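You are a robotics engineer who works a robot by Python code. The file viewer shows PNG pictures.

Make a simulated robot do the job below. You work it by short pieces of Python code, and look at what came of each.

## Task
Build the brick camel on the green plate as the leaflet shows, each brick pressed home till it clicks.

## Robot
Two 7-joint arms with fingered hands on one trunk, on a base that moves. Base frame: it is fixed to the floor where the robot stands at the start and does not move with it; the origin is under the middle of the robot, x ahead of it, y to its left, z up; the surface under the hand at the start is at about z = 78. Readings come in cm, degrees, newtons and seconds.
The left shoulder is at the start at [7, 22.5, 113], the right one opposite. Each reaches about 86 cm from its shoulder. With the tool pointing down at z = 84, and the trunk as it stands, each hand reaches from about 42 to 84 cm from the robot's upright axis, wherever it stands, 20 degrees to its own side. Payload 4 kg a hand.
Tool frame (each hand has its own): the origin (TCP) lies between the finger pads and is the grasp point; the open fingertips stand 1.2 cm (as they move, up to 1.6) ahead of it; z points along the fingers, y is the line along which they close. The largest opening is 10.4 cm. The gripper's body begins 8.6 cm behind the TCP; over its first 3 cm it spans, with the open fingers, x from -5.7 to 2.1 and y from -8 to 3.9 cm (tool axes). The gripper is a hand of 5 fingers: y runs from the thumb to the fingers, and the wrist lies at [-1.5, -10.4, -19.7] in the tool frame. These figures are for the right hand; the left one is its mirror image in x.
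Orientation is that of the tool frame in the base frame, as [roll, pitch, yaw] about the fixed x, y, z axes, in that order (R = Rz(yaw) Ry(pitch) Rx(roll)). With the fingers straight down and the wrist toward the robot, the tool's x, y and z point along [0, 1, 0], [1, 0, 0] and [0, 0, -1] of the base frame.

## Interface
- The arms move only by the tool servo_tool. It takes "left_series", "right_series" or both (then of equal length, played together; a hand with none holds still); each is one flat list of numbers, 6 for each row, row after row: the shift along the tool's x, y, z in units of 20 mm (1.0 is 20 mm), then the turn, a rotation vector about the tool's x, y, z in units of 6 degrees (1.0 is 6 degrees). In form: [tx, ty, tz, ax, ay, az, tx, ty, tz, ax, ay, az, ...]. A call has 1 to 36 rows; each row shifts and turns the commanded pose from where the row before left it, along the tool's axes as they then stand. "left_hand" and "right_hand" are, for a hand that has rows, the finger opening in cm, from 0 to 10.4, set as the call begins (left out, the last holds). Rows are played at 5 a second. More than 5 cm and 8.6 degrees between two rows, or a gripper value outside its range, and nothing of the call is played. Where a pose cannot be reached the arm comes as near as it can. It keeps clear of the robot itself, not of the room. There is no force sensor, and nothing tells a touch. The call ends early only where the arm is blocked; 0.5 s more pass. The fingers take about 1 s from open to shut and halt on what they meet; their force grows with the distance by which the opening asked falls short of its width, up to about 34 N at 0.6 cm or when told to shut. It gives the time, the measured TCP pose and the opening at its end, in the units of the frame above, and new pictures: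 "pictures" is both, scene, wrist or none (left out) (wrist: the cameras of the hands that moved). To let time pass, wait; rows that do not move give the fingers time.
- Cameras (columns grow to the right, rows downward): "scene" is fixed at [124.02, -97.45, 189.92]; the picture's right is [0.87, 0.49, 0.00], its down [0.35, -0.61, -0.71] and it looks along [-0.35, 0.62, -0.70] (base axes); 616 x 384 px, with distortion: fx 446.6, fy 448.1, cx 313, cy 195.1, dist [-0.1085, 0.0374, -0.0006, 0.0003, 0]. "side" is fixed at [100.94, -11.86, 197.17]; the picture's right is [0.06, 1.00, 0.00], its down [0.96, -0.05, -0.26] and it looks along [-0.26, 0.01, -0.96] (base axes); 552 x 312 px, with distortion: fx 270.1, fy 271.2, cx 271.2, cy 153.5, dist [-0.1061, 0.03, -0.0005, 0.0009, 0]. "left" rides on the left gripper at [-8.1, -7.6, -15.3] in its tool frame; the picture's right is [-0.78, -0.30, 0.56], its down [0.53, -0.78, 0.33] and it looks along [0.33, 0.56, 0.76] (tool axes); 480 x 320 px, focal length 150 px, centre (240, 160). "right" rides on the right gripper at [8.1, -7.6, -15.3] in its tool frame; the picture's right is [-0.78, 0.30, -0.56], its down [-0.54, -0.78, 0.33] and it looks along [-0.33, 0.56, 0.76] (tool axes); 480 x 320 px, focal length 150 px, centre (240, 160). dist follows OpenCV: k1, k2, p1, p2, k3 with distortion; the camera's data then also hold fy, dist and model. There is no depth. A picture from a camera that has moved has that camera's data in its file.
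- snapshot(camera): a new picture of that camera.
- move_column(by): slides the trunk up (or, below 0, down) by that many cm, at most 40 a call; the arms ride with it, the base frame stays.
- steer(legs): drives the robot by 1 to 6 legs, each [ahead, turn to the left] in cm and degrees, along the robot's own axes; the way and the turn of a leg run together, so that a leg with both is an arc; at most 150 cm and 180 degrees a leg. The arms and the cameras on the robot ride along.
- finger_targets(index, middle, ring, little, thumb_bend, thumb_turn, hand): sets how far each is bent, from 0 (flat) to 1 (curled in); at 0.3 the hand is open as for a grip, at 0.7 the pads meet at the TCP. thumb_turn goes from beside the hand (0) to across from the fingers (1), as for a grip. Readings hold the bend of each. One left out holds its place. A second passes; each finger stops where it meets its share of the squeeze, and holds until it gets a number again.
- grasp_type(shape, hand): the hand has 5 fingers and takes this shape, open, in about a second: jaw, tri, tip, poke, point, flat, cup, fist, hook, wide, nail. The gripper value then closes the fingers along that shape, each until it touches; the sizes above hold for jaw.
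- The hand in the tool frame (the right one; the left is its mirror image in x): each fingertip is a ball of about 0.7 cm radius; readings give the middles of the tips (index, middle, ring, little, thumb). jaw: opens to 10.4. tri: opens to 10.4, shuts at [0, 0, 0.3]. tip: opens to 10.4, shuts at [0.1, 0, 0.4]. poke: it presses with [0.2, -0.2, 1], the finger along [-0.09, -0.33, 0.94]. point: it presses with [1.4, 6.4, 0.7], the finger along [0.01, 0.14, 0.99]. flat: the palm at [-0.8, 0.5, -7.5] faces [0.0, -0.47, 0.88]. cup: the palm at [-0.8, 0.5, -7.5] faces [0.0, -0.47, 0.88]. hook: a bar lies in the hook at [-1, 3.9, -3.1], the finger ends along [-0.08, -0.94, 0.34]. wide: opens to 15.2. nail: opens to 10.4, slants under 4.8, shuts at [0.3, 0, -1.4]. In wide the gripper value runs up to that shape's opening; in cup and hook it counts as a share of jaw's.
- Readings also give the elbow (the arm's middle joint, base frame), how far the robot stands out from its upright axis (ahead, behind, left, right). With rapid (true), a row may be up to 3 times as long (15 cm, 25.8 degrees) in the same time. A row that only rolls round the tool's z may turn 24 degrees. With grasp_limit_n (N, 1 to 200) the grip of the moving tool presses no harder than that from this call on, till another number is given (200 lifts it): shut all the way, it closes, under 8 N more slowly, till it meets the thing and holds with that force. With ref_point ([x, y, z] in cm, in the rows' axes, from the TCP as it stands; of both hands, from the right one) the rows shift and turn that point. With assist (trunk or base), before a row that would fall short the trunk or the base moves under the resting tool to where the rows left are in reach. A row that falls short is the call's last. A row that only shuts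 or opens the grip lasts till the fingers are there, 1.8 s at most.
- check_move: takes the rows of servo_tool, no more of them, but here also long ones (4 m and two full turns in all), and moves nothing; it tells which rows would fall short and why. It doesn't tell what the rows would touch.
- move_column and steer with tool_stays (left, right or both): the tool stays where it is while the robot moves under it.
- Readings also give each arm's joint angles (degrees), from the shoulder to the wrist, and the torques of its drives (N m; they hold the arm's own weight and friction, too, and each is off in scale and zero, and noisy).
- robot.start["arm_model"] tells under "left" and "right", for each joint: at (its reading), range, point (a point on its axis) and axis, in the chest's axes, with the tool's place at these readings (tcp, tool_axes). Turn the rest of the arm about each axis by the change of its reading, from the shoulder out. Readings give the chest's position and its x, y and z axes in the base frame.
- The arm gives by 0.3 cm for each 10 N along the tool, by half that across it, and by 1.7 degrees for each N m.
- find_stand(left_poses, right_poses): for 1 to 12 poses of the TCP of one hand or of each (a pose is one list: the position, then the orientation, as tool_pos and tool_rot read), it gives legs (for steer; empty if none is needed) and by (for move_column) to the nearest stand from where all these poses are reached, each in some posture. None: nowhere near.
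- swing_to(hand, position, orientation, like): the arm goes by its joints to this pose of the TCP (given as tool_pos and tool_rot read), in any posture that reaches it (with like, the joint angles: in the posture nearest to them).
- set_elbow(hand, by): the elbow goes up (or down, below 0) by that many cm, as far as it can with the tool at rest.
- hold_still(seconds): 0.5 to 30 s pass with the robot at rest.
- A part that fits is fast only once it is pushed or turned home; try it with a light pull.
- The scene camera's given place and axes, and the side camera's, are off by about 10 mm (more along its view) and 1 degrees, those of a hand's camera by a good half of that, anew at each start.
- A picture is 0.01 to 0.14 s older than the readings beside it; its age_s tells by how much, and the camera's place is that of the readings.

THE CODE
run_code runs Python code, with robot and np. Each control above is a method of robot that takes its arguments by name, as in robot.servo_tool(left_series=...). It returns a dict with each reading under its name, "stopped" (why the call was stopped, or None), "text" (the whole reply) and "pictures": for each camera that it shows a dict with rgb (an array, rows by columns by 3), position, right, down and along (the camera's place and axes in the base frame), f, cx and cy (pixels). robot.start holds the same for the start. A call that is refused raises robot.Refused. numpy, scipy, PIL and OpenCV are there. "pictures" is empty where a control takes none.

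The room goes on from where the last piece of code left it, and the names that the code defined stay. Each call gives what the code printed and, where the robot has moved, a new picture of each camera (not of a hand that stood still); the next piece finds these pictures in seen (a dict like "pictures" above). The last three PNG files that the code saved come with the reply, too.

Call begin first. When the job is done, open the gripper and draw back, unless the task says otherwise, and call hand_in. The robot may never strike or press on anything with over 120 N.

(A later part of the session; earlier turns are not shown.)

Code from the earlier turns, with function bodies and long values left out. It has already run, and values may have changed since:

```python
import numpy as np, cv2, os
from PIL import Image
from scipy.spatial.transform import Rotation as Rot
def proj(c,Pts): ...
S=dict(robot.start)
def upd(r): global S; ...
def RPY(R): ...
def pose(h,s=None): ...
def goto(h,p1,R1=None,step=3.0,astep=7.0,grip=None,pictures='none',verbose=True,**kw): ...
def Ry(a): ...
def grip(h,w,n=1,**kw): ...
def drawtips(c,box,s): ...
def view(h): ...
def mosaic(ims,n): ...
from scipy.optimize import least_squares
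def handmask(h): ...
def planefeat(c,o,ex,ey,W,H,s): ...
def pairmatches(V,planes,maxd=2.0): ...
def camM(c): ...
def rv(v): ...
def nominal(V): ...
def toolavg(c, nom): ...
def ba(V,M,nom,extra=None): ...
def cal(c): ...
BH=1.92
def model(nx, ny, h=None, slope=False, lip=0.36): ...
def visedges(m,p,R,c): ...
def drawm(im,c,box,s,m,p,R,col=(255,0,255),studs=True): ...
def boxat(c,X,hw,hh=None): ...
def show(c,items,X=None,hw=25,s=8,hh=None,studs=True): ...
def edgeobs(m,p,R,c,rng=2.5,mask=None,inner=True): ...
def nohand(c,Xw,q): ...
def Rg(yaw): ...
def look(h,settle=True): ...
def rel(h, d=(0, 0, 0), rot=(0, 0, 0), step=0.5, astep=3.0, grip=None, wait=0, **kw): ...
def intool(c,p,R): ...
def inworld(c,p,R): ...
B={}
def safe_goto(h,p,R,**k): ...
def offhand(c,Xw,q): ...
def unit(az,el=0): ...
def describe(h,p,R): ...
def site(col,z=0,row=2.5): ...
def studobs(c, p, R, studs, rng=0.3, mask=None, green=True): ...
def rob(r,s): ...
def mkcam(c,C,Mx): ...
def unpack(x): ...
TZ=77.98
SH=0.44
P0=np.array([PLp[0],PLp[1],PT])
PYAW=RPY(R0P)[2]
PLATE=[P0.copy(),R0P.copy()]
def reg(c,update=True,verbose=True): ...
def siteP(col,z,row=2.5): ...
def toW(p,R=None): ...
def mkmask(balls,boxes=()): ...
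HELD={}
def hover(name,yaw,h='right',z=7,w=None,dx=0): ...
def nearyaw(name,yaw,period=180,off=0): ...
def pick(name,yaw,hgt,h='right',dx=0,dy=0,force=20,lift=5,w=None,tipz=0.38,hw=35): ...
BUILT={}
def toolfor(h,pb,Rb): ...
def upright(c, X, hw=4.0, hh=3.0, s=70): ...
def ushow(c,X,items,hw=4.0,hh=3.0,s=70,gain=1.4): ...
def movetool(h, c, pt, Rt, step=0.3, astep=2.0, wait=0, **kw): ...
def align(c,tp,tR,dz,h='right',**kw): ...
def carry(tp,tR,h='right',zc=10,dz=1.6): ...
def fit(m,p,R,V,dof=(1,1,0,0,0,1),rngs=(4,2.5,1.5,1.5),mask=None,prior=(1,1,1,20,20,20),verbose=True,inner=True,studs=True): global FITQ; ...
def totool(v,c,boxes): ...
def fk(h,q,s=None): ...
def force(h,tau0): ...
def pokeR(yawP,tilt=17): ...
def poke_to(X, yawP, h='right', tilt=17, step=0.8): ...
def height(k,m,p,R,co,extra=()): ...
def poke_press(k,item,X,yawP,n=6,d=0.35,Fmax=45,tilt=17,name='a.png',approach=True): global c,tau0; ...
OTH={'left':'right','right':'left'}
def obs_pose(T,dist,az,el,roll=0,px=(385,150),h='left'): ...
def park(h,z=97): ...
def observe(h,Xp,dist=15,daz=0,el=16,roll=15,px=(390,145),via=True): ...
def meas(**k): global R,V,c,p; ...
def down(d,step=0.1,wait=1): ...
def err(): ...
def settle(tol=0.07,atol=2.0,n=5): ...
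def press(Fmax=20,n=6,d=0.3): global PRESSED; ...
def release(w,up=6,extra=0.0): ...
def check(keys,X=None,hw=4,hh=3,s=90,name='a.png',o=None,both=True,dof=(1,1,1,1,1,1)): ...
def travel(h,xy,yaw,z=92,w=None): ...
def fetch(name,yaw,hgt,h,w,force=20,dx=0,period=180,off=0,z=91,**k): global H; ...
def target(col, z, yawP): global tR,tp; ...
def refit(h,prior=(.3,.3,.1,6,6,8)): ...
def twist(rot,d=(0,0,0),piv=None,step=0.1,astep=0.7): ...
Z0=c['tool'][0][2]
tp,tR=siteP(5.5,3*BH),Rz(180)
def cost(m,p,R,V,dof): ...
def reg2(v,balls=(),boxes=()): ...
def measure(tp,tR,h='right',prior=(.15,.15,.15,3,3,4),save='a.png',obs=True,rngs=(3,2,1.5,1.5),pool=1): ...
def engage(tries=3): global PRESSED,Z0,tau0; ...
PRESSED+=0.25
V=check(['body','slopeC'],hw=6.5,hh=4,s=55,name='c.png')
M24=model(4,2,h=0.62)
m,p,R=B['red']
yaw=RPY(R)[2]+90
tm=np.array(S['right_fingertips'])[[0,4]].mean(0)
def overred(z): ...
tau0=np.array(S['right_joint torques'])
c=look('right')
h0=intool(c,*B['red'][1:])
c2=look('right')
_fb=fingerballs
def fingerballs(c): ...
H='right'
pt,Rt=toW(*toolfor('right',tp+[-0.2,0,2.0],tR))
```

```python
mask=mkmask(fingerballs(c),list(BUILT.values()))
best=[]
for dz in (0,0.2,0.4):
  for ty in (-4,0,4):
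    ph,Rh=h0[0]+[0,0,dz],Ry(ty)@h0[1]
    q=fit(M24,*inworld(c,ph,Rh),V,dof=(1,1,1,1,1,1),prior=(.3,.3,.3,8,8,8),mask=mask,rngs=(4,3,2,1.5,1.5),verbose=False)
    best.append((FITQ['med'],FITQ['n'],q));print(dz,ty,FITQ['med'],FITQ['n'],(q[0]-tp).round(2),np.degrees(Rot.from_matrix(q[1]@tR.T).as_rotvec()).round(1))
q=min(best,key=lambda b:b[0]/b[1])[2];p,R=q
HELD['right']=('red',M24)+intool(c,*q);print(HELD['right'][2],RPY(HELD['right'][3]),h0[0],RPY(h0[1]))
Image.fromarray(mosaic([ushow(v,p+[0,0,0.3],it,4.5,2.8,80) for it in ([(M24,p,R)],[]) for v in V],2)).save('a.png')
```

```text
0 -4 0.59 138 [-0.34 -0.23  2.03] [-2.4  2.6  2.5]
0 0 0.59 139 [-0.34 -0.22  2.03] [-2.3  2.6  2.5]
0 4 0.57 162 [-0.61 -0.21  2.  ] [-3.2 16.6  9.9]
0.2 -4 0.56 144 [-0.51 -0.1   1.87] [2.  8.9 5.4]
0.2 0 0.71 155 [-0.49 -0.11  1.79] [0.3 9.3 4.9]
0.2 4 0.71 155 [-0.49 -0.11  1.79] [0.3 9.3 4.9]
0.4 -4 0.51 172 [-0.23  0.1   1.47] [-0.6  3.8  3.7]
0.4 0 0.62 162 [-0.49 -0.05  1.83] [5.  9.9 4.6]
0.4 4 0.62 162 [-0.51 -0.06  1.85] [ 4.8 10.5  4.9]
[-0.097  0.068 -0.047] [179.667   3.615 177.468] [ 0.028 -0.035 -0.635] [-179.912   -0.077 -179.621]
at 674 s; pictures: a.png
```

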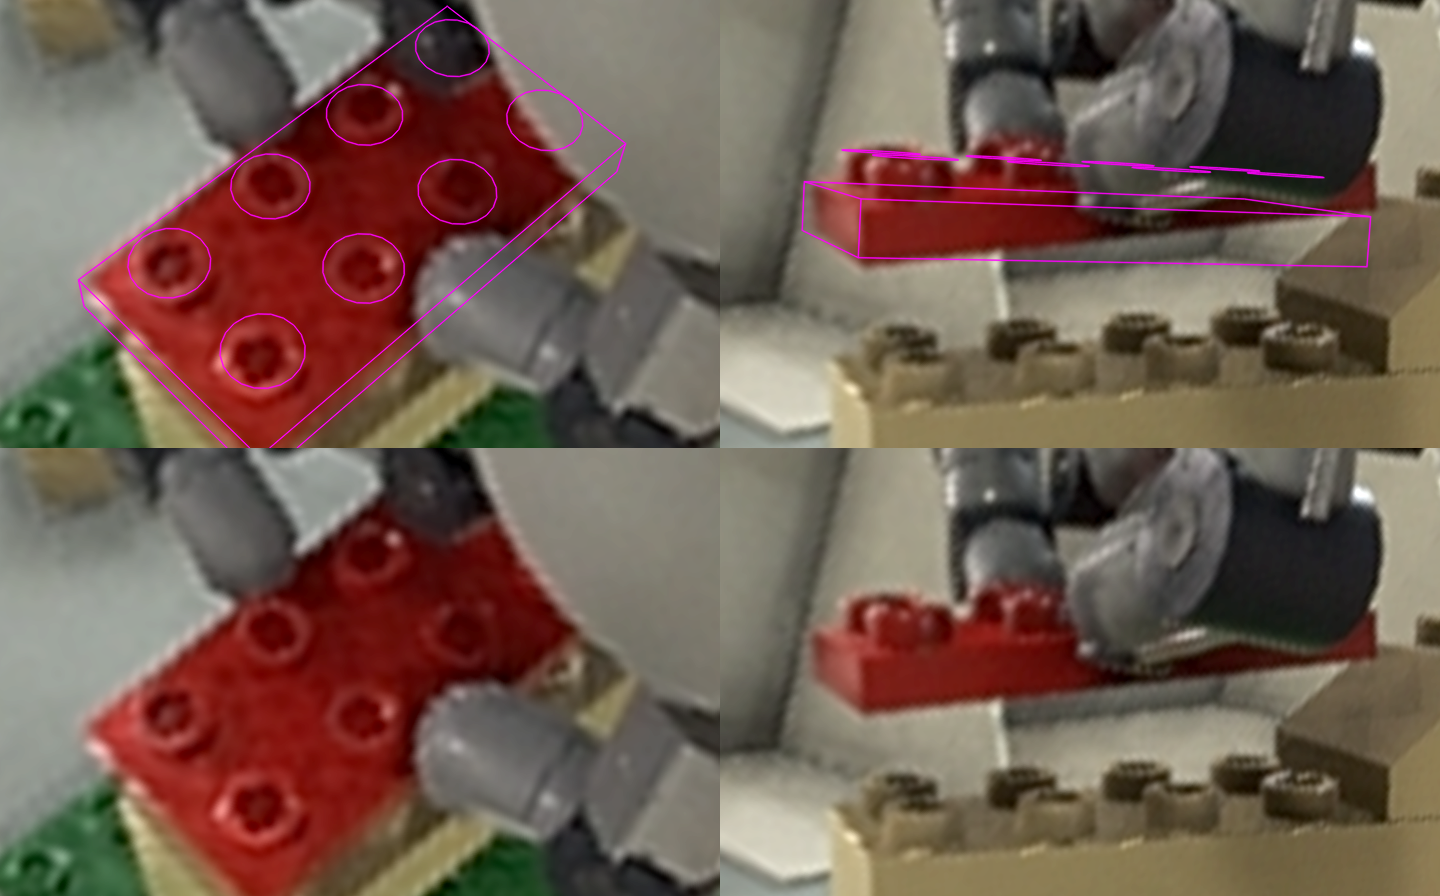

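```python
vs=[upright(v,p+[0,0,0.3],4.5,2.8,80)[1] for v in V]
a_,b_,h_=3.18,1.58,0.62
pts=[(1,(-a_,-b_,0),(864-720,266)),(1,(a_,-b_,0),(1377-720,208)),(1,(-a_,-b_,h_),(864-720,204)),(1,(-a_,b_,h_),(812-720,186)),(1,(-a_,b_,0),(815-720,228)),
(0,(-a_,b_,h_),(84,274)),(0,(-2.4,.8,h_+SH),(170,268)),(0,(-.8,.8,h_+SH),(271,184)),(0,(.8,.8,h_+SH),(371,108)),(0,(-2.4,-.8,h_+SH),(262,362)),(0,(-.8,-.8,h_+SH),(366,270)),(0,(.8,-.8,h_+SH),(460,186))]
s=least_squares(lambda x:np.concatenate([proj(vs[i],tp+x[:3]+rv(x[3:])@np.array(X))[0]-uv for i,X,uv in pts]),np.array([0,0,1.7,0,0,0.]))
print(s.x,s.fun.round(0))
p,R=fit(M24,tp+s.x[:3],rv(s.x[3:]),V,dof=(1,1,1,1,1,1),prior=(.1,.1,.1,2,2,2),mask=mask,rngs=(2,1.5,1.5),verbose=False);print(FITQ,(p-tp),np.degrees(Rot.from_matrix(R).as_rotvec()))
HELD['right']=('red',M24)+intool(c,p,R);print(HELD['right'][2],RPY(HELD['right'][3]))
Image.fromarray(mosaic([ushow(v,p+[0,0,0.3],it,4.5,2.8,80) for it in ([(M24,p,R)],) for v in V],2)).save('a.png')
```

```text
[-0.145 -0.025  1.811  0.706 -3.408  2.154] [-2. -0.  3.  2. -6.  3. -4. -3. -3.  4. -0.  7.  1. -2.  3. -2.  1. -6.  0. -4.  0. -1.  5. -2.]
{'n': 173, 'med': np.float64(0.25), 'sd': array([0.009, 0.014, 0.014, 0.491, 0.122, 0.366]), 'studs': [[[0.1, 0.1], [-0.1, 0.2], [0.3, 0.2], [0.2, -0.0]]]} [-0.159  0.002  1.809] [ 0.802 -3.514  2.131]
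[-0.124 -0.032 -0.397] [-178.895   10.948  179.046]
at 674 s; pictures: a.png
```

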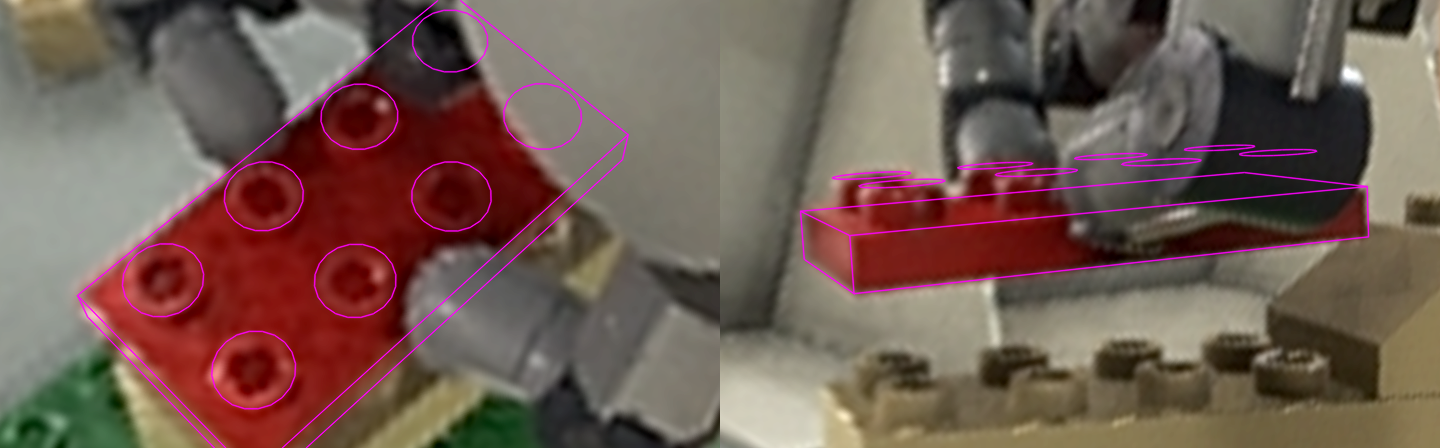

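```python
def align_keep(dz,dx=0.0,step=0.3,level=0.0):
    # correct place and yaw, keep most of the tilt
    a=np.degrees(Rot.from_matrix(R@tR.T).as_rotvec());Rb=rv([0,a[1]*(1-level),0])@tR
    movetool(H,c,*toolfor(H,tp+[dx,0,dz],Rb),step=step)
align_keep(0.95,-0.05);meas(prior=(.15,.15,.15,3,5,3))
```

```text
off [-0.17  -0.091  1.011] turn [ 0.7 -3.8  0.2] | in hand [-0.05 -0.14 -0.49] tool [-3.48  0.04  6.29] w 2.53 | plate [0.26 0.84] 0.5 | n 177 0.32
at 675 s; pictures: scene, right, side, a.png
```

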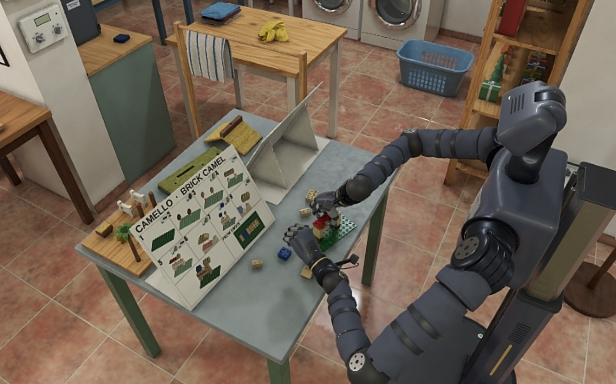

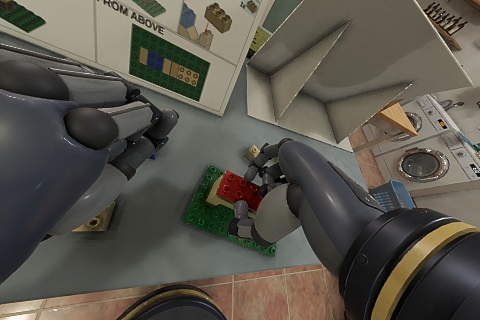

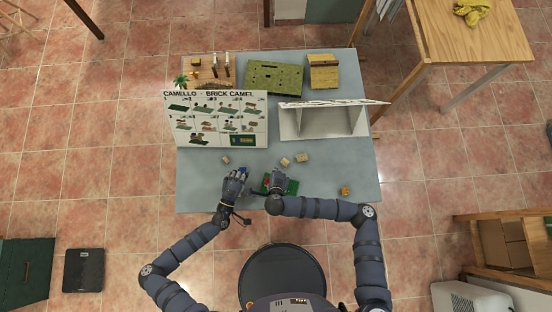

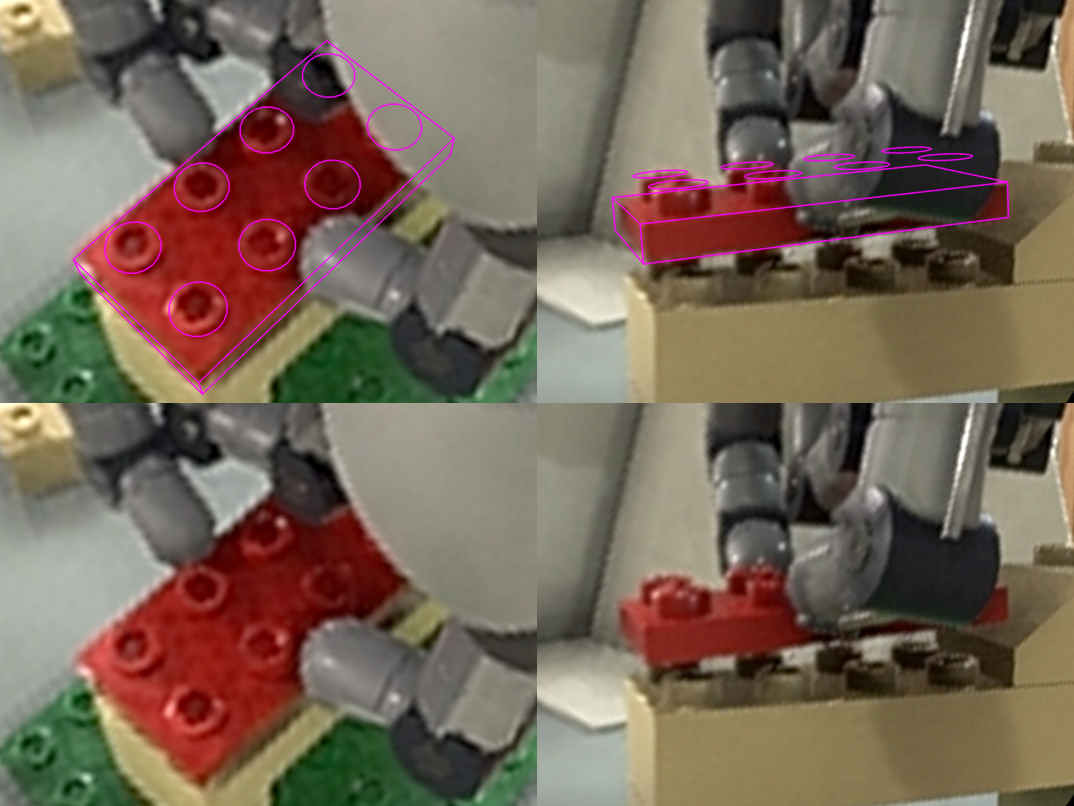

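```python
mask=mkmask(fingerballs(c),list(BUILT.values()))
for g in (0.02,0.05,0.08):
    GAP=g;m_=model(4,2,h=0.62);q=fit(m_,p,R,V,dof=(1,1,1,1,1,1),prior=(.1,.1,.1,2,2,2),mask=mask,rngs=(2,1.5,1.5),verbose=False);print(g,FITQ['med'],(q[0]-tp).round(2),np.degrees(Rot.from_matrix(q[1]).as_rotvec()).round(1))
GAP=0.06;M24=model(4,2,h=0.62);GAP=0.02
p,R=fit(M24,p,R,V,dof=(1,1,1,1,1,1),prior=(.1,.1,.1,2,2,2),mask=mask,rngs=(2,1.5,1.5),verbose=False)
HELD['right']=('red',M24)+intool(c,p,R)
for i in range(4):
    align_keep(0.8,-0.02,level=0.25);meas(prior=(.1,.1,.1,3,4,3))
    e,a=err()
    if np.abs(e[:2]+[0.02,0]).max()<0.05 and abs(a[2])<0.8: break
```

```text
0.02 0.32 [-0.17 -0.09  1.01] [ 0.8 -3.8  0.2]
0.05 0.33 [-0.16 -0.08  1.01] [ 1.  -4.  -0.8]
0.08 0.27 [-0.19 -0.04  1.  ] [ 1.3 -4.  -0.6]
off [ 0.057 -0.171  0.909] turn [ 2.3 -4.8 -0.4] | in hand [-0.06 -0.19 -0.55] tool [-3.29  0.    6.12] w 2.6 | plate [0.24 0.83] 0.6 | n 158 0.36
off [-0.084  0.035  0.896] turn [ 1.1 -5.3  0.1] | in hand [-0.02 -0.2  -0.62] tool [-3.4   0.18  6.04] w 2.6 | plate [0.26 0.83] 0.5 | n 146 0.49
off [-0.008  0.008  0.82 ] turn [-0.1 -4.5  0.2] | in hand [-0.   -0.23 -0.66] tool [-3.33  0.17  5.91] w 2.6 | plate [0.26 0.85] 0.5 | n 146 0.5
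at 679 s; pictures: scene, right, side, a.png
```

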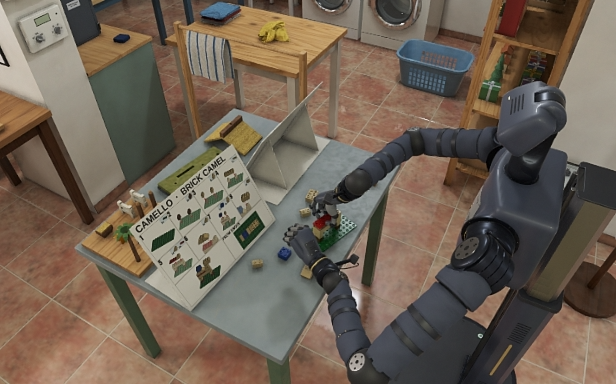

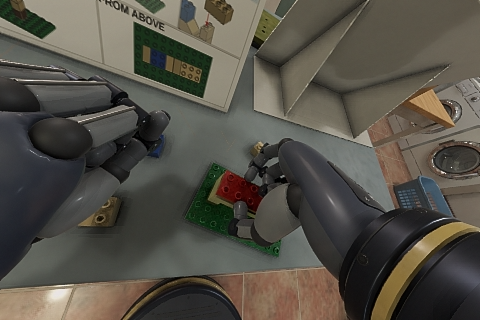

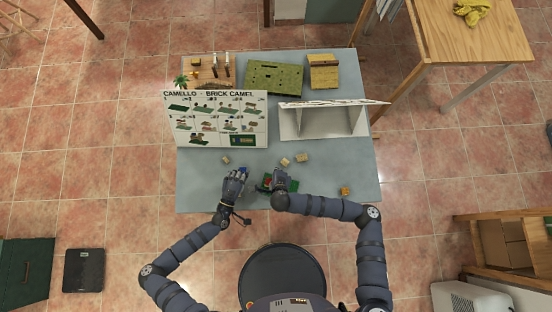

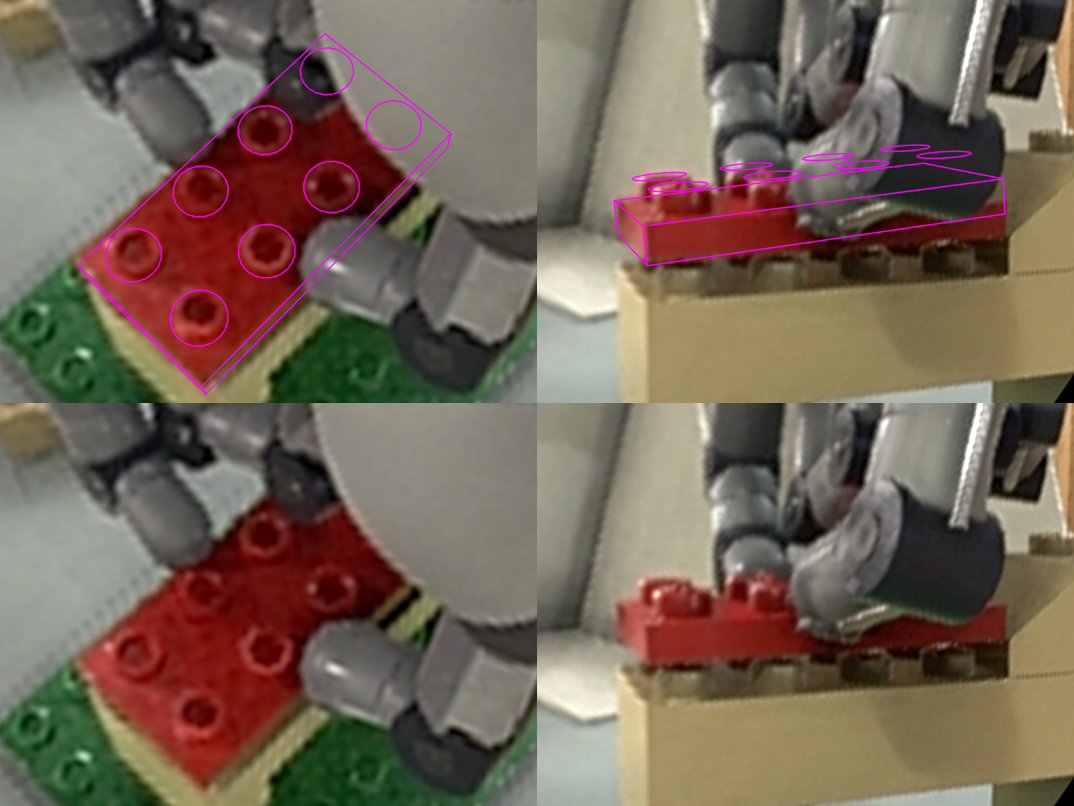

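```python
_fb2=fingerballs
def fingerballs(c):
    out=_fb2(c)
    if c['S'][c['hand']+'_shape']=='nail':
        pt,Rt=c['tool'];T=c['tips'][4]
        out+=[(T+Rt@[dx,-dy,dz],1.0) for dx in (-0.35,0.35) for dy,dz in ((0.3,0),(1.2,-0.1),(2.1,-0.4))]
    return out
mask=mkmask(fingerballs(c),[b for k,b in BUILT.items() if k!='slopeC'])
for st in ([0,0,0.58],[0,0.15,0.55]):
    q=fit(M24,tp+st,tR,V,dof=(1,1,1,1,1,1),prior=(.15,.15,.1,2,2,2),mask=mask,rngs=(2,1.5,1.5),verbose=False);print(FITQ,(q[0]-tp).round(2),np.degrees(Rot.from_matrix(q[1]).as_rotvec()).round(1))
p,R=q;HELD['right']=('red',M24)+intool(c,p,R);print(HELD['right'][2],RPY(HELD['right'][3]))
Image.fromarray(mosaic([ushow(v,p+[0,0,0.3],it,4.5,2.8,80) for it in ([(M24,p,R)],[]) for v in V],2)).save('a.png')
```

```text
{'n': 149, 'med': np.float64(0.24), 'sd': array([0.01 , 0.014, 0.015, 0.544, 0.15 , 0.368]), 'studs': [[[-0.2, 0.1], [-0.1, 0.2], [-0.0, 0.1], [0.2, -0.1]]]} [-0.    0.09  0.61] [-0.2  0.  -0. ]
{'n': 149, 'med': np.float64(0.25), 'sd': array([0.01 , 0.014, 0.015, 0.536, 0.15 , 0.368]), 'studs': [[[-0.2, 0.1], [-0.2, 0.1], [-0.0, 0.1], [0.2, -0.1]]]} [-0.    0.1   0.61] [-0.3  0.1 -0. ]
[-0.045 -0.123 -0.466] [-174.712   10.625 -179.906]
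at 679 s; pictures: a.png
```

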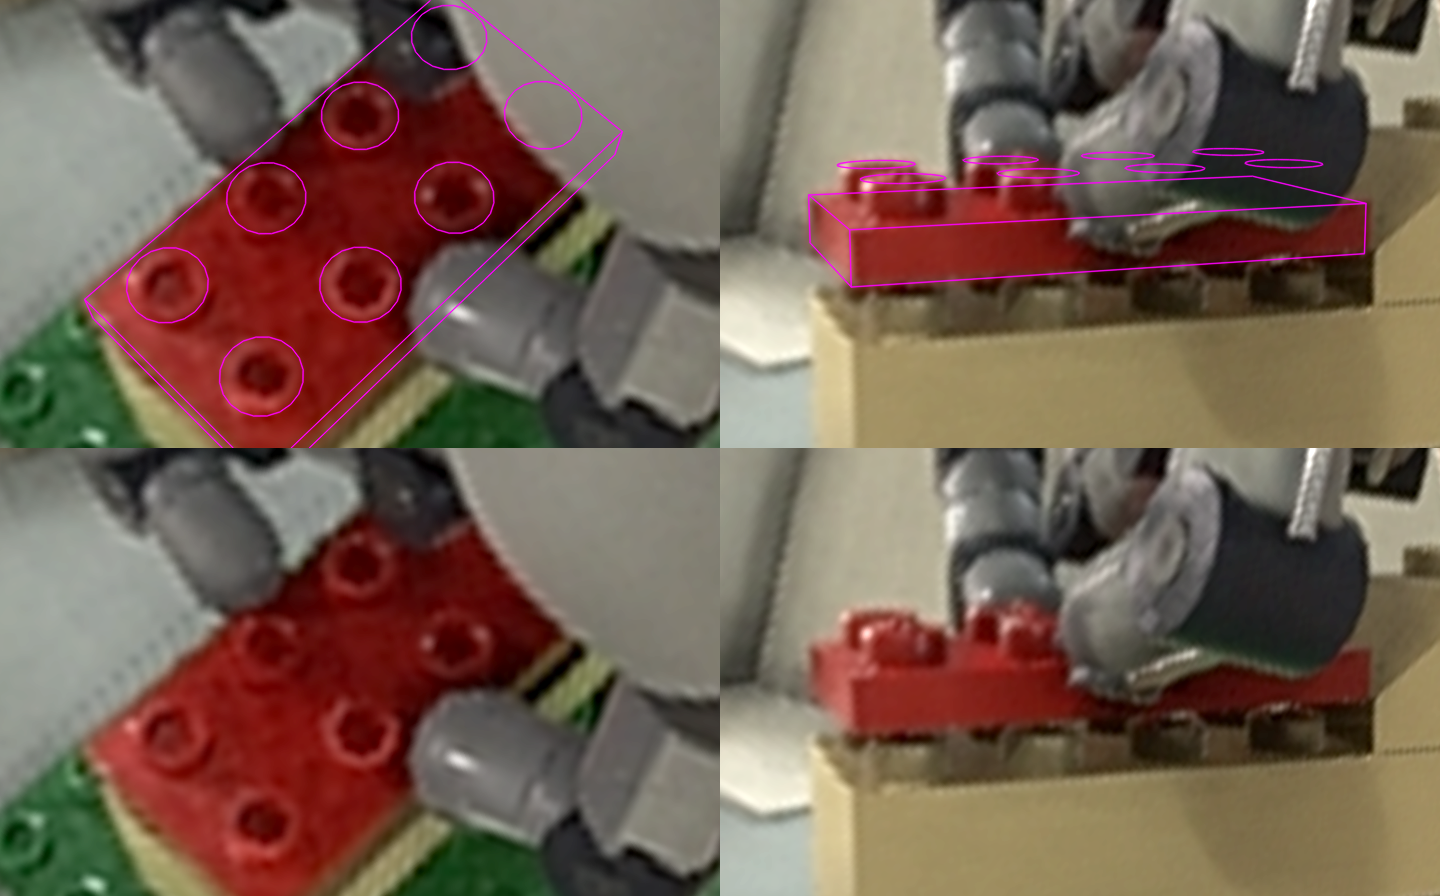

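```python
def measr(**k): meas(prior=(.12,.12,.12,2,2,2),rngs=(2.2,1.5,1.5),**k)
align(c,tp+[-0.02,0,0],tR,0.52,h=H,step=0.1);measr(save=None)
align(c,tp+[-0.01,0,0],tR,0.25,h=H,step=0.1);measr()
```

```text
off [-0.061 -0.08   0.507] turn [0.1 0.2 0.6] | in hand [-0.03 -0.15 -0.49] tool [-3.38  0.02  5.78] w 2.6 | plate [0.26 0.85] 0.6 | n 142 0.24
off [-0.025 -0.051  0.361] turn [ 0.1  0.3 -0.2] | in hand [-0.07 -0.13 -0.46] tool [-3.38  0.04  5.67] w 2.66 | plate [0.25 0.89] 0.5 | n 147 0.21
at 682 s; pictures: scene, side, a.png
```

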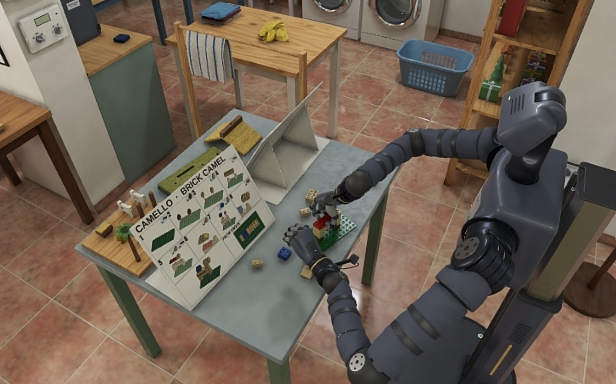

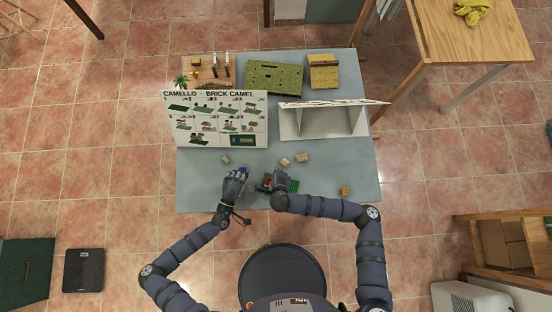

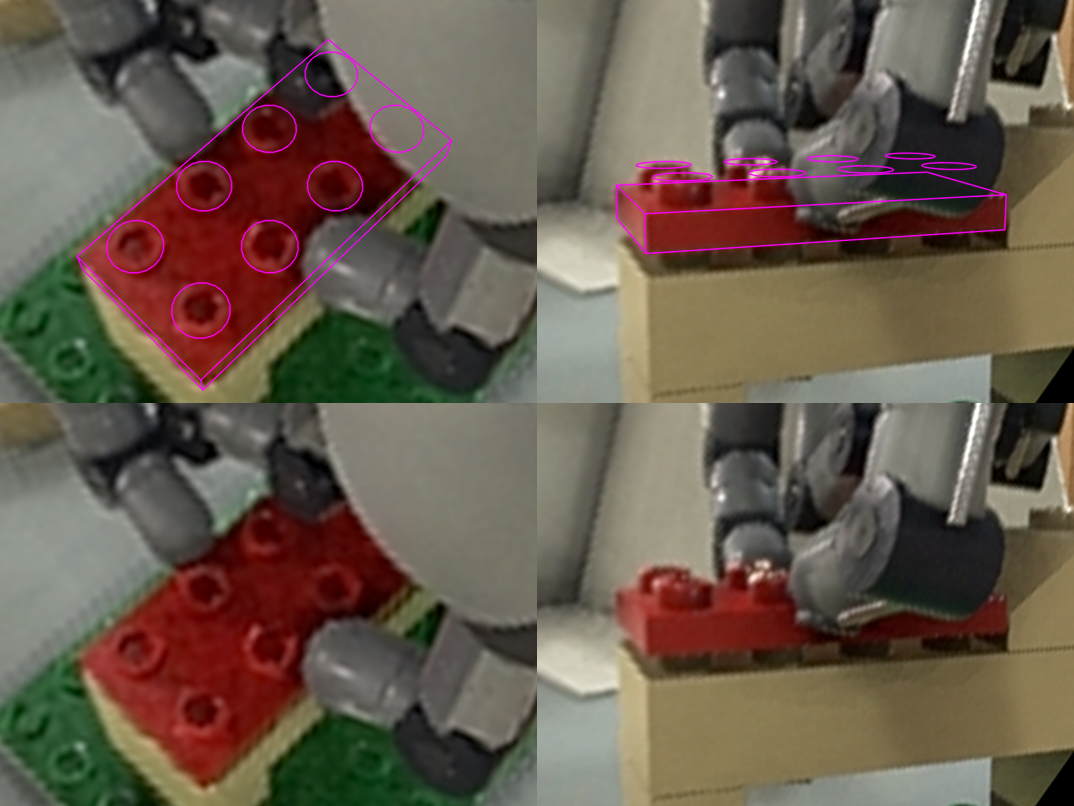

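```python
tau0=np.array(S[H+'_joint torques'])
down(0.2);measr(save=None);print(force(H,tau0))
grip('right',4.3,6)
rel('right',[0,0,7],step=0.7)
BUILT['red']=(M24,tp.copy(),tR.copy())
def state(k,start=0.0,V_=None,balls=(),verbose=True):
    m,p0,R0=BUILT[k];sv=dict(BUILT);del BUILT[k]
    try:
        c_=reg(look(H),verbose=False);co=reg(look(OTH[H],False),verbose=False)
        balls=[(t,1.0) for t in c_['tips']]+[(c_['tips'][0]+[0,0,z],1.0) for z in (1,2,3)]+[(c_['tool'][0]+c_['tool'][1]@[0.5,-2,-4.5],2.3)]
        V_=[reg2(v,balls,[(m,p0+[0,0,start],R0)]) for v in (c_,co)]
        q=fit(m,p0+[0,0,start],R0,V_,dof=(1,1,1,1,1,1),prior=(.05,.05,.2,2,3,1),mask=mkmask(balls,[b for n,b in BUILT.items() if not b[0]['slope']]),rngs=(2.4,1.5,1.5),verbose=False)
    finally:
        BUILT.clear();BUILT.update(sv)
    e=(q[0]-p0).round(3);a=np.degrees(Rot.from_matrix(q[1]@R0.T).as_rotvec()).round(1)
    if verbose: print(k,e,a,FITQ['n'],FITQ['med'])
    return V_,q,e,a
goto('right',pose('right')[0]+[0,0,2],Rg(165),verbose=False)
grip('right',9,4)
for i in range(2):
    r=upd(robot.grasp_type(shape='poke',hand='right'));upd(robot.hold_still(seconds=1));print(S['right_fingertips'])
V,q,e,a=state('red',0.33)
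Image.fromarray(mosaic([ushow(v,tp+[0,0,0.3],it,4.5,2.8,80) for it in ([(M24,*q)],[]) for v in V],2)).save('a.png')
```

```text
off [-0.036 -0.045  0.335] turn [0.4 0.4 0.1] | in hand [-0.08 -0.1  -0.53] tool [-3.42  0.01  5.59] w 2.68 | plate [0.19 0.82] 0.6 | n 142 0.22
2.7
[[0.18, 0.13, 0.28], [-0.89, -0.42, -4.56], [-2.49, -0.66, -5.51], [-3.71, -0.93, -6.21], [0.65, -0.29, -4.1]]
[[0.18, 0.13, 0.28], [-0.89, -0.42, -4.56], [-2.49, -0.66, -5.51], [-3.71, -0.93, -6.21], [0.65, -0.29, -4.1]]
red [-0.025 -0.03   0.332] [ 0.7  0.2 -0.3] 229 0.19
at 696 s; pictures: scene, right, side, a.png
```

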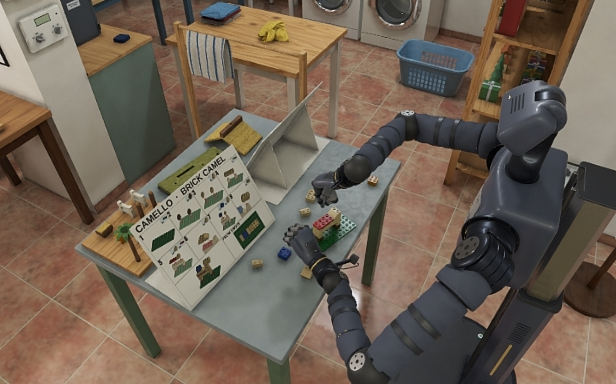

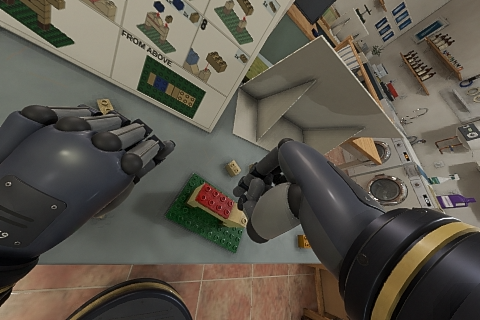

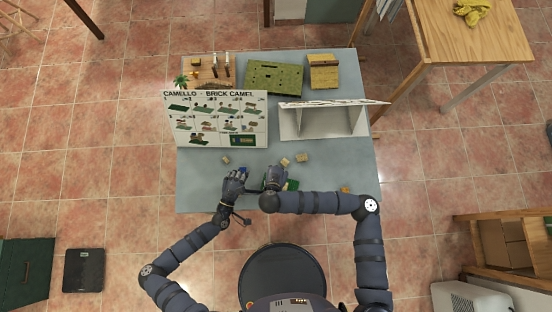

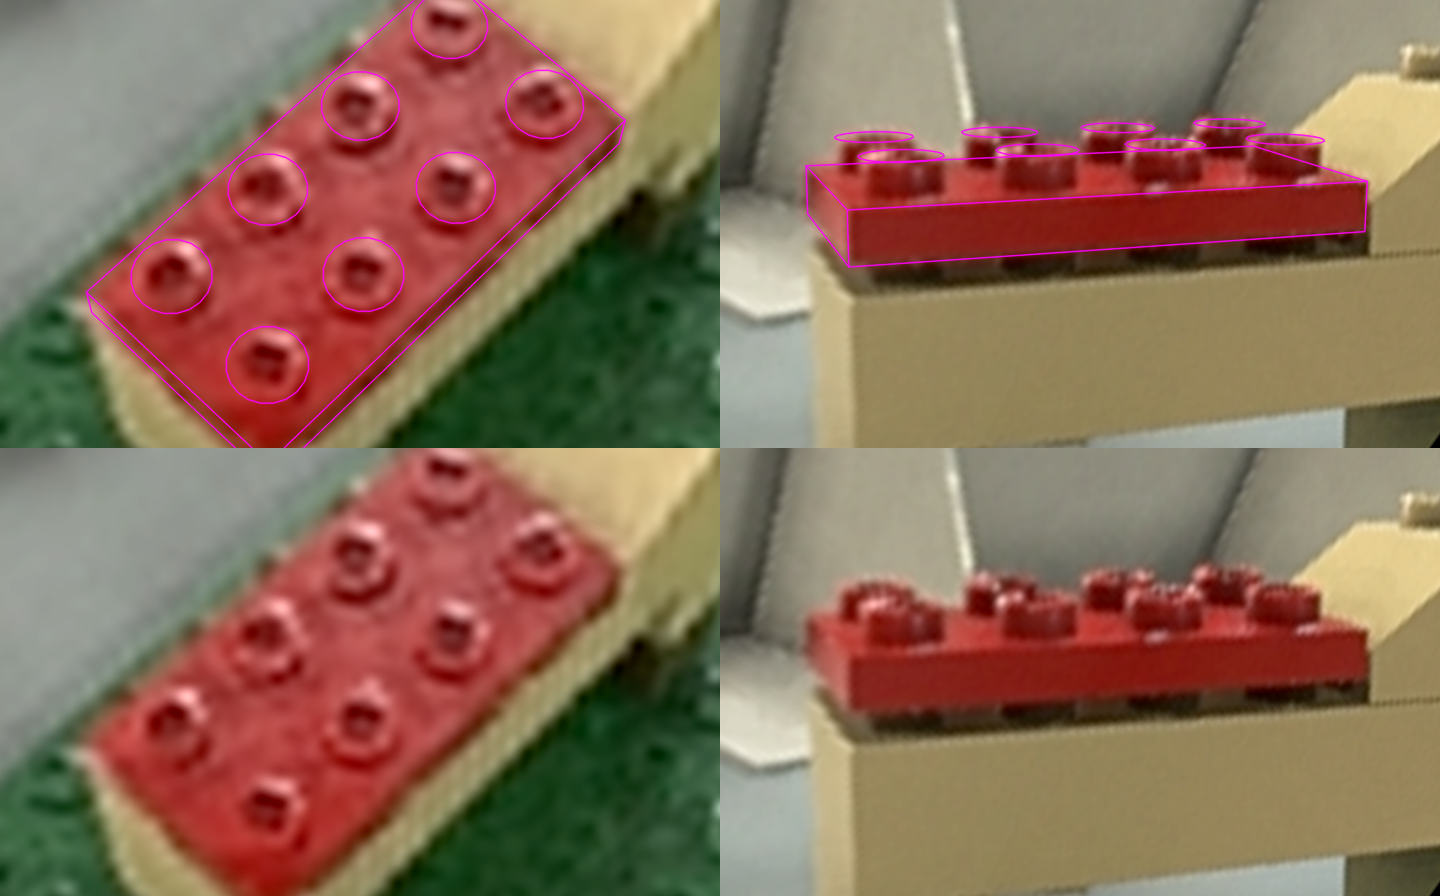

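```python
def poke_steps(k,X,start,n=8,d=0.3,Fmax=30,name='a.png',hw=4.5):
    global c,PRESSED
    ims=[]
    for i in range(n):
        r=down(d,step=0.12);PRESSED+=d;V_,q,e,a=state(k,start,verbose=False);c=V_[0];start=max(0,e[2])
        Fz=force(H,tau0)
        print('tip',(c['tips'][0]-X).round(2),'F',Fz,k,e,a,'plate',(PLATE[0]-P0)[:2].round(2),round(RPY(PLATE[1])[2]-PYAW,1))
        ims.append(ushow(V_[1],np.array(X),[],hw,2,45))
        if Fz>Fmax or np.linalg.norm((c['tips'][0]-X)[:2])>0.6 or r['stopped'] or np.abs(a).max()>6: break
    Image.fromarray(mosaic(ims,min(4,len(ims)))).save(name);return start
def poke_start(X,yawP,tilt=12,z=1.15):
    global c,tau0,PRESSED,Z0
    c=poke_to(np.array(X)+[0,0,3.0],yawP,h=H,tilt=tilt)
    c=poke_to(np.array(X)+[0,0,z+0.3],yawP,h=H,tilt=tilt,step=0.4)
    c=poke_to(np.array(X)+[0,0,z],yawP,h=H,tilt=tilt,step=0.4)
    tau0=np.array(S[H+'_joint torques']);PRESSED=0;Z0=c['tool'][0][2]
def poke_end(up=3):
    over=PRESSED-(Z0-c['tool'][0][2]);down(-(over+0.3),step=0.2);rel(H,[0,0,up],step=0.7)
X=tp+[0,-0.1,0.62+0.33]
poke_start(X,90)
st=poke_steps('red',X,0.33,n=8,Fmax=30)
```

```text
tip [-3.18 -0.07  9.65] aim [-3.2  -0.1   9.71]
tip [-3.22 -0.12  8.22] aim [-3.2  -0.1   8.16]
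tip [-3.15 -0.15  7.78] aim [-3.2  -0.1   7.86]
tip [-0.04  0.02  0.75] F -0.0 red [-0.099 -0.23   0.359] [-0.4  0.5  1. ] plate [0.13 0.95] 0.3
tip [0.03 0.04 0.69] F 7.1 red [-0.074 -0.23   0.22 ] [-5.4  0.3  0.5] plate [0.26 0.8 ] 0.8
tip [-0.02 -0.04  0.63] F 10.8 red [-0.096 -0.211  0.337] [-0.9  0.3  1. ] plate [0.26 0.79] 0.8
tip [-0.05  0.11  0.61] F 16.3 red [-0.042 -0.075  0.234] [-5.7 -0.8 -0.4] plate [0.21 0.86] 0.9
tip [0.01 0.03 0.48] F 19.5 red [-0.074 -0.239  0.29 ] [-4.4 -0.4  0.4] plate [0.21 0.87] 0.8
tip [-0.01  0.1   0.44] F 26.2 red [-0.081 -0.233  0.24 ] [-5.2  0.3  0.6] plate [0.18 0.75] 0.9
tip [0.01 0.15 0.46] F 31.2 red [-0.074 -0.231  0.231] [-4.9  0.4  0.6] plate [0.18 0.73] 0.9
at 714 s; pictures: scene, right, side, a.png
```

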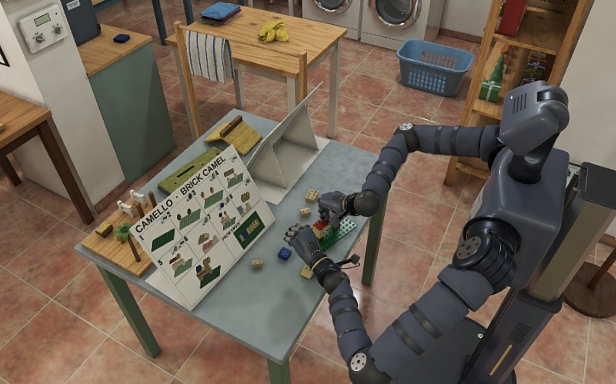

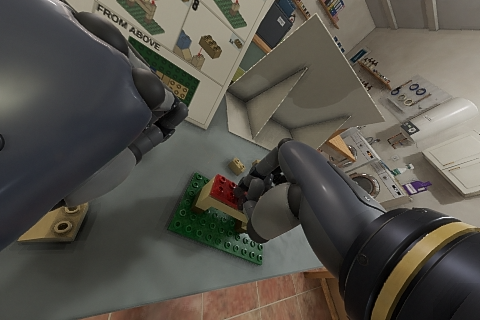

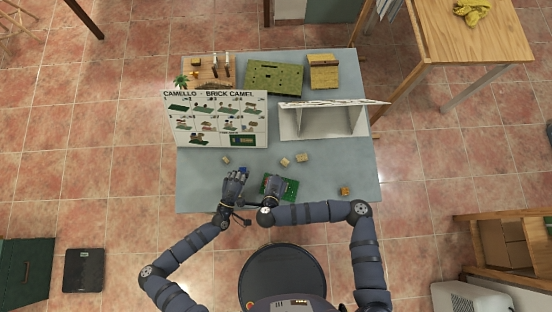

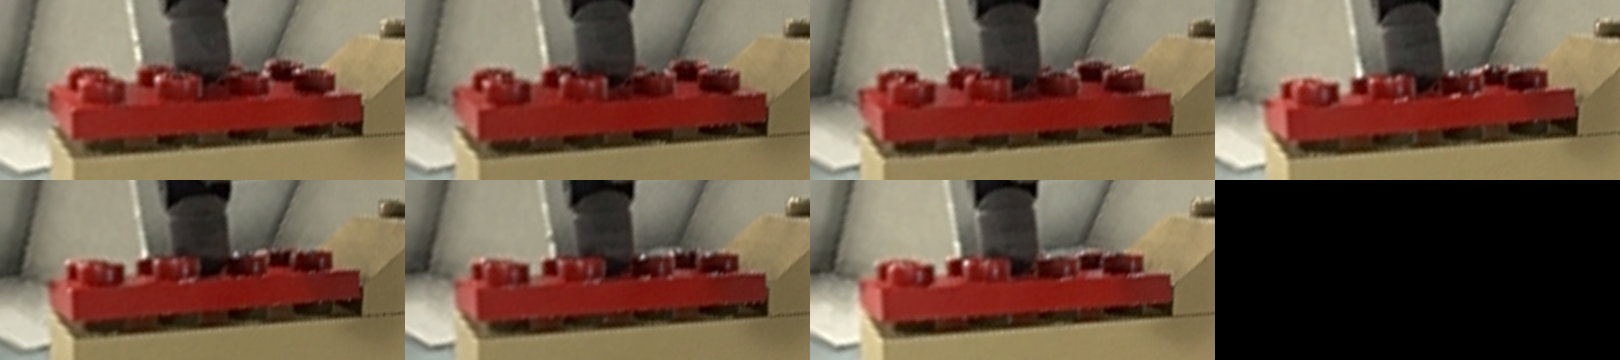

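```python
poke_end(6)
def state(k,start=0.0,verbose=True,rots=((0,0,0),)):
    m,p0,R0=BUILT[k];sv=dict(BUILT);del BUILT[k]
    try:
        c_=reg(look(H),verbose=False);co=reg(look(OTH[H],False),verbose=False)
        balls=[(t,1.0) for t in c_['tips']]+[(c_['tips'][0]+[0,0,z],1.0) for z in (1,2,3)]+[(c_['tool'][0]+c_['tool'][1]@[0.5,-2,-4.5],2.3)]
        V_=[reg2(v,balls,[(m,p0+[0,0,start],R0)]) for v in (c_,co)];out=[]
        for ro in rots:
            q=fit(m,p0+[0,0,start],rv(np.array(ro,float))@R0,V_,dof=(1,1,1,1,1,1),prior=(.05,.05,.2,3,3,1),mask=mkmask(balls,[b for n,b in BUILT.items() if not b[0]['slope']]),rngs=(2.4,1.5,1.5),verbose=False)
            out.append((FITQ['med']/FITQ['n'],q,dict(FITQ)))
        _,q,fq=min(out,key=lambda o:o[0])
    finally:
        BUILT.clear();BUILT.update(sv)
    e=(q[0]-p0).round(3);a=np.degrees(Rot.from_matrix(q[1]@R0.T).as_rotvec()).round(1)
    if verbose: print(k,e,a,fq['n'],fq['med'])
    return V_,q,e,a
V,q,e,a=state('red',0.2,rots=((0,0,0),(-5,0,0),(-9,0,0)))
Image.fromarray(mosaic([ushow(v,tp+[0,0,0.3],it,4.5,2.8,80) for it in ([(M24,*q)],[]) for v in V],2)).save('a.png')
```

```text
red [-0.026 -0.073  0.167] [-5.2  0.3  0.2] 226 0.17
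at 720 s; pictures: scene, right, side, a.png
```

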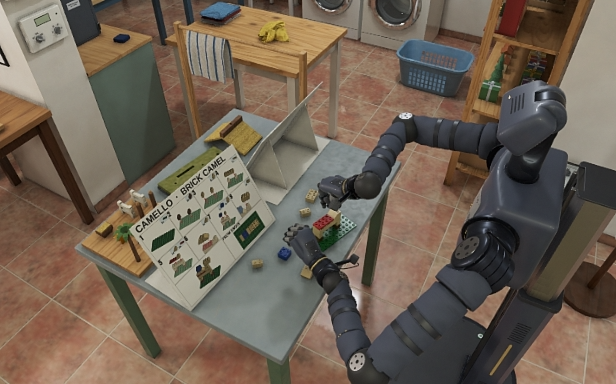

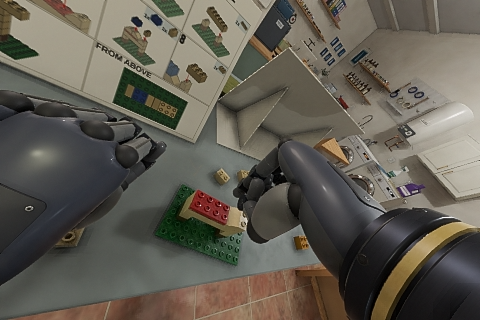

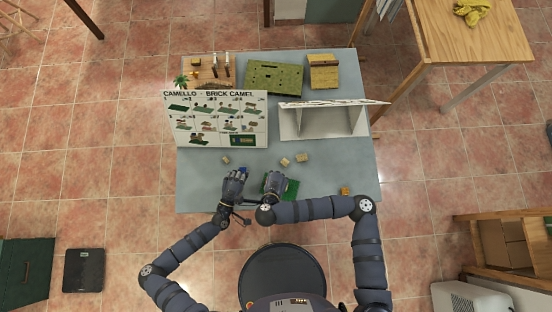

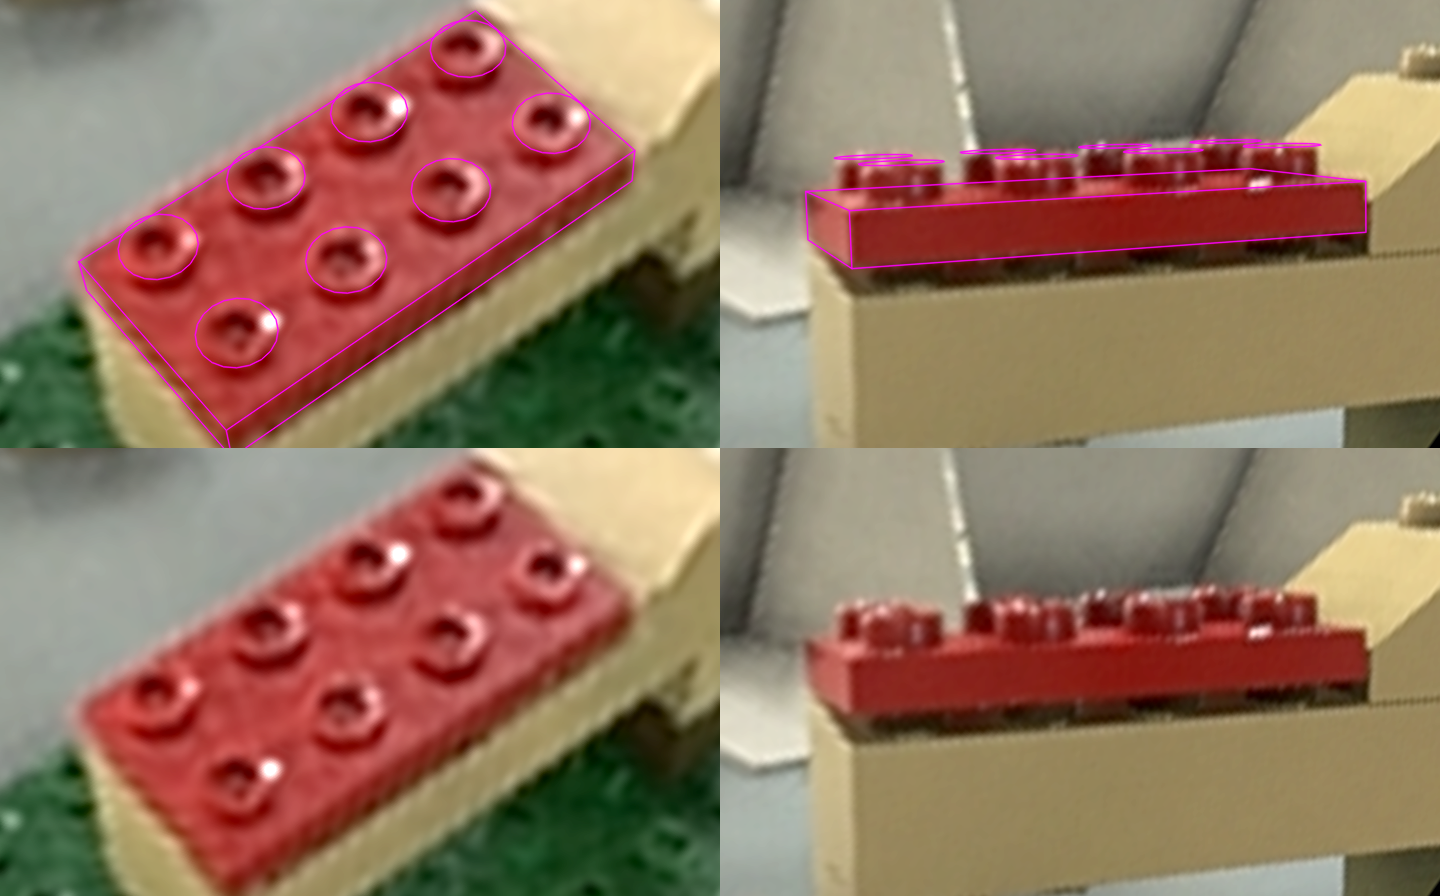

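```python
def poke_steps(k,X,start,n=8,d=0.3,Fmax=30,name='a.png',hw=4.5,rots=((0,0,0),),stray=0.6):
    global c,PRESSED
    ims=[];a=np.zeros(3)
    for i in range(n):
        r=down(d,step=0.12);PRESSED+=d;V_,q,e,a=state(k,start,verbose=False,rots=rots);c=V_[0];start=max(0,e[2])
        Fz=force(H,tau0)
        print('tip',(c['tips'][0]-X).round(2),'F',Fz,k,e,a,'plate',(PLATE[0]-P0)[:2].round(2),round(RPY(PLATE[1])[2]-PYAW,1))
        ims.append(ushow(V_[1],np.array(X),[],hw,2,45))
        if Fz>Fmax or np.linalg.norm((c['tips'][0]-X)[:2])>stray or r['stopped'] or np.abs(a).max()>8: break
    Image.fromarray(mosaic(ims,min(4,len(ims)))).save(name);return start
X=tp+[0,-0.95,0.62+0.25]
poke_start(X,90,tilt=17,z=1.3)
st=poke_steps('red',X,0.16,n=8,Fmax=22,rots=((0,0,0),(-5,0,0)))
```

```text
tip [-3.17 -0.88  9.53] aim [-3.2  -0.95  9.63]
tip [-3.27 -0.97  8.28] aim [-3.2  -0.95  8.23]
tip [-3.2  -0.98  7.89] aim [-3.2  -0.95  7.93]
tip [ 0.03 -0.07  0.99] F 2.6 red [-0.044 -0.056  0.166] [-5.6  0.3  0.2] plate [0.17 1.  ] 0.6
tip [-0.05  0.07  0.93] F 8.5 red [-0.045 -0.055  0.17 ] [-5.5  0.3  0.3] plate [0.08 0.98] 0.7
tip [-0.   -0.06  0.96] F 12.7 red [-0.045 -0.025  0.151] [-5.6  0.4  0.2] plate [0.11 0.92] 0.5
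tip [-0.11  0.23  0.69] F 14.6 red [-0.052 -0.063  0.143] [-4.1  0.3  0. ] plate [0.1  0.92] 0.5
tip [-0.09  0.22  0.48] F 16.2 red [-0.037 -0.019  0.041] [ 1.8  0.5 -0.1] plate [0.1  0.91] 0.5
tip [-0.11  0.19  0.44] F 20.1 red [-0.042 -0.017  0.039] [ 1.9  0.4 -0.1] plate [0.1  0.88] 0.7
tip [-0.09  0.22  0.37] F 26.6 red [-0.038 -0.03   0.041] [ 1.7  0.3 -0.2] plate [0.12 0.89] 0.5
at 736 s; pictures: scene, right, side, a.png
```

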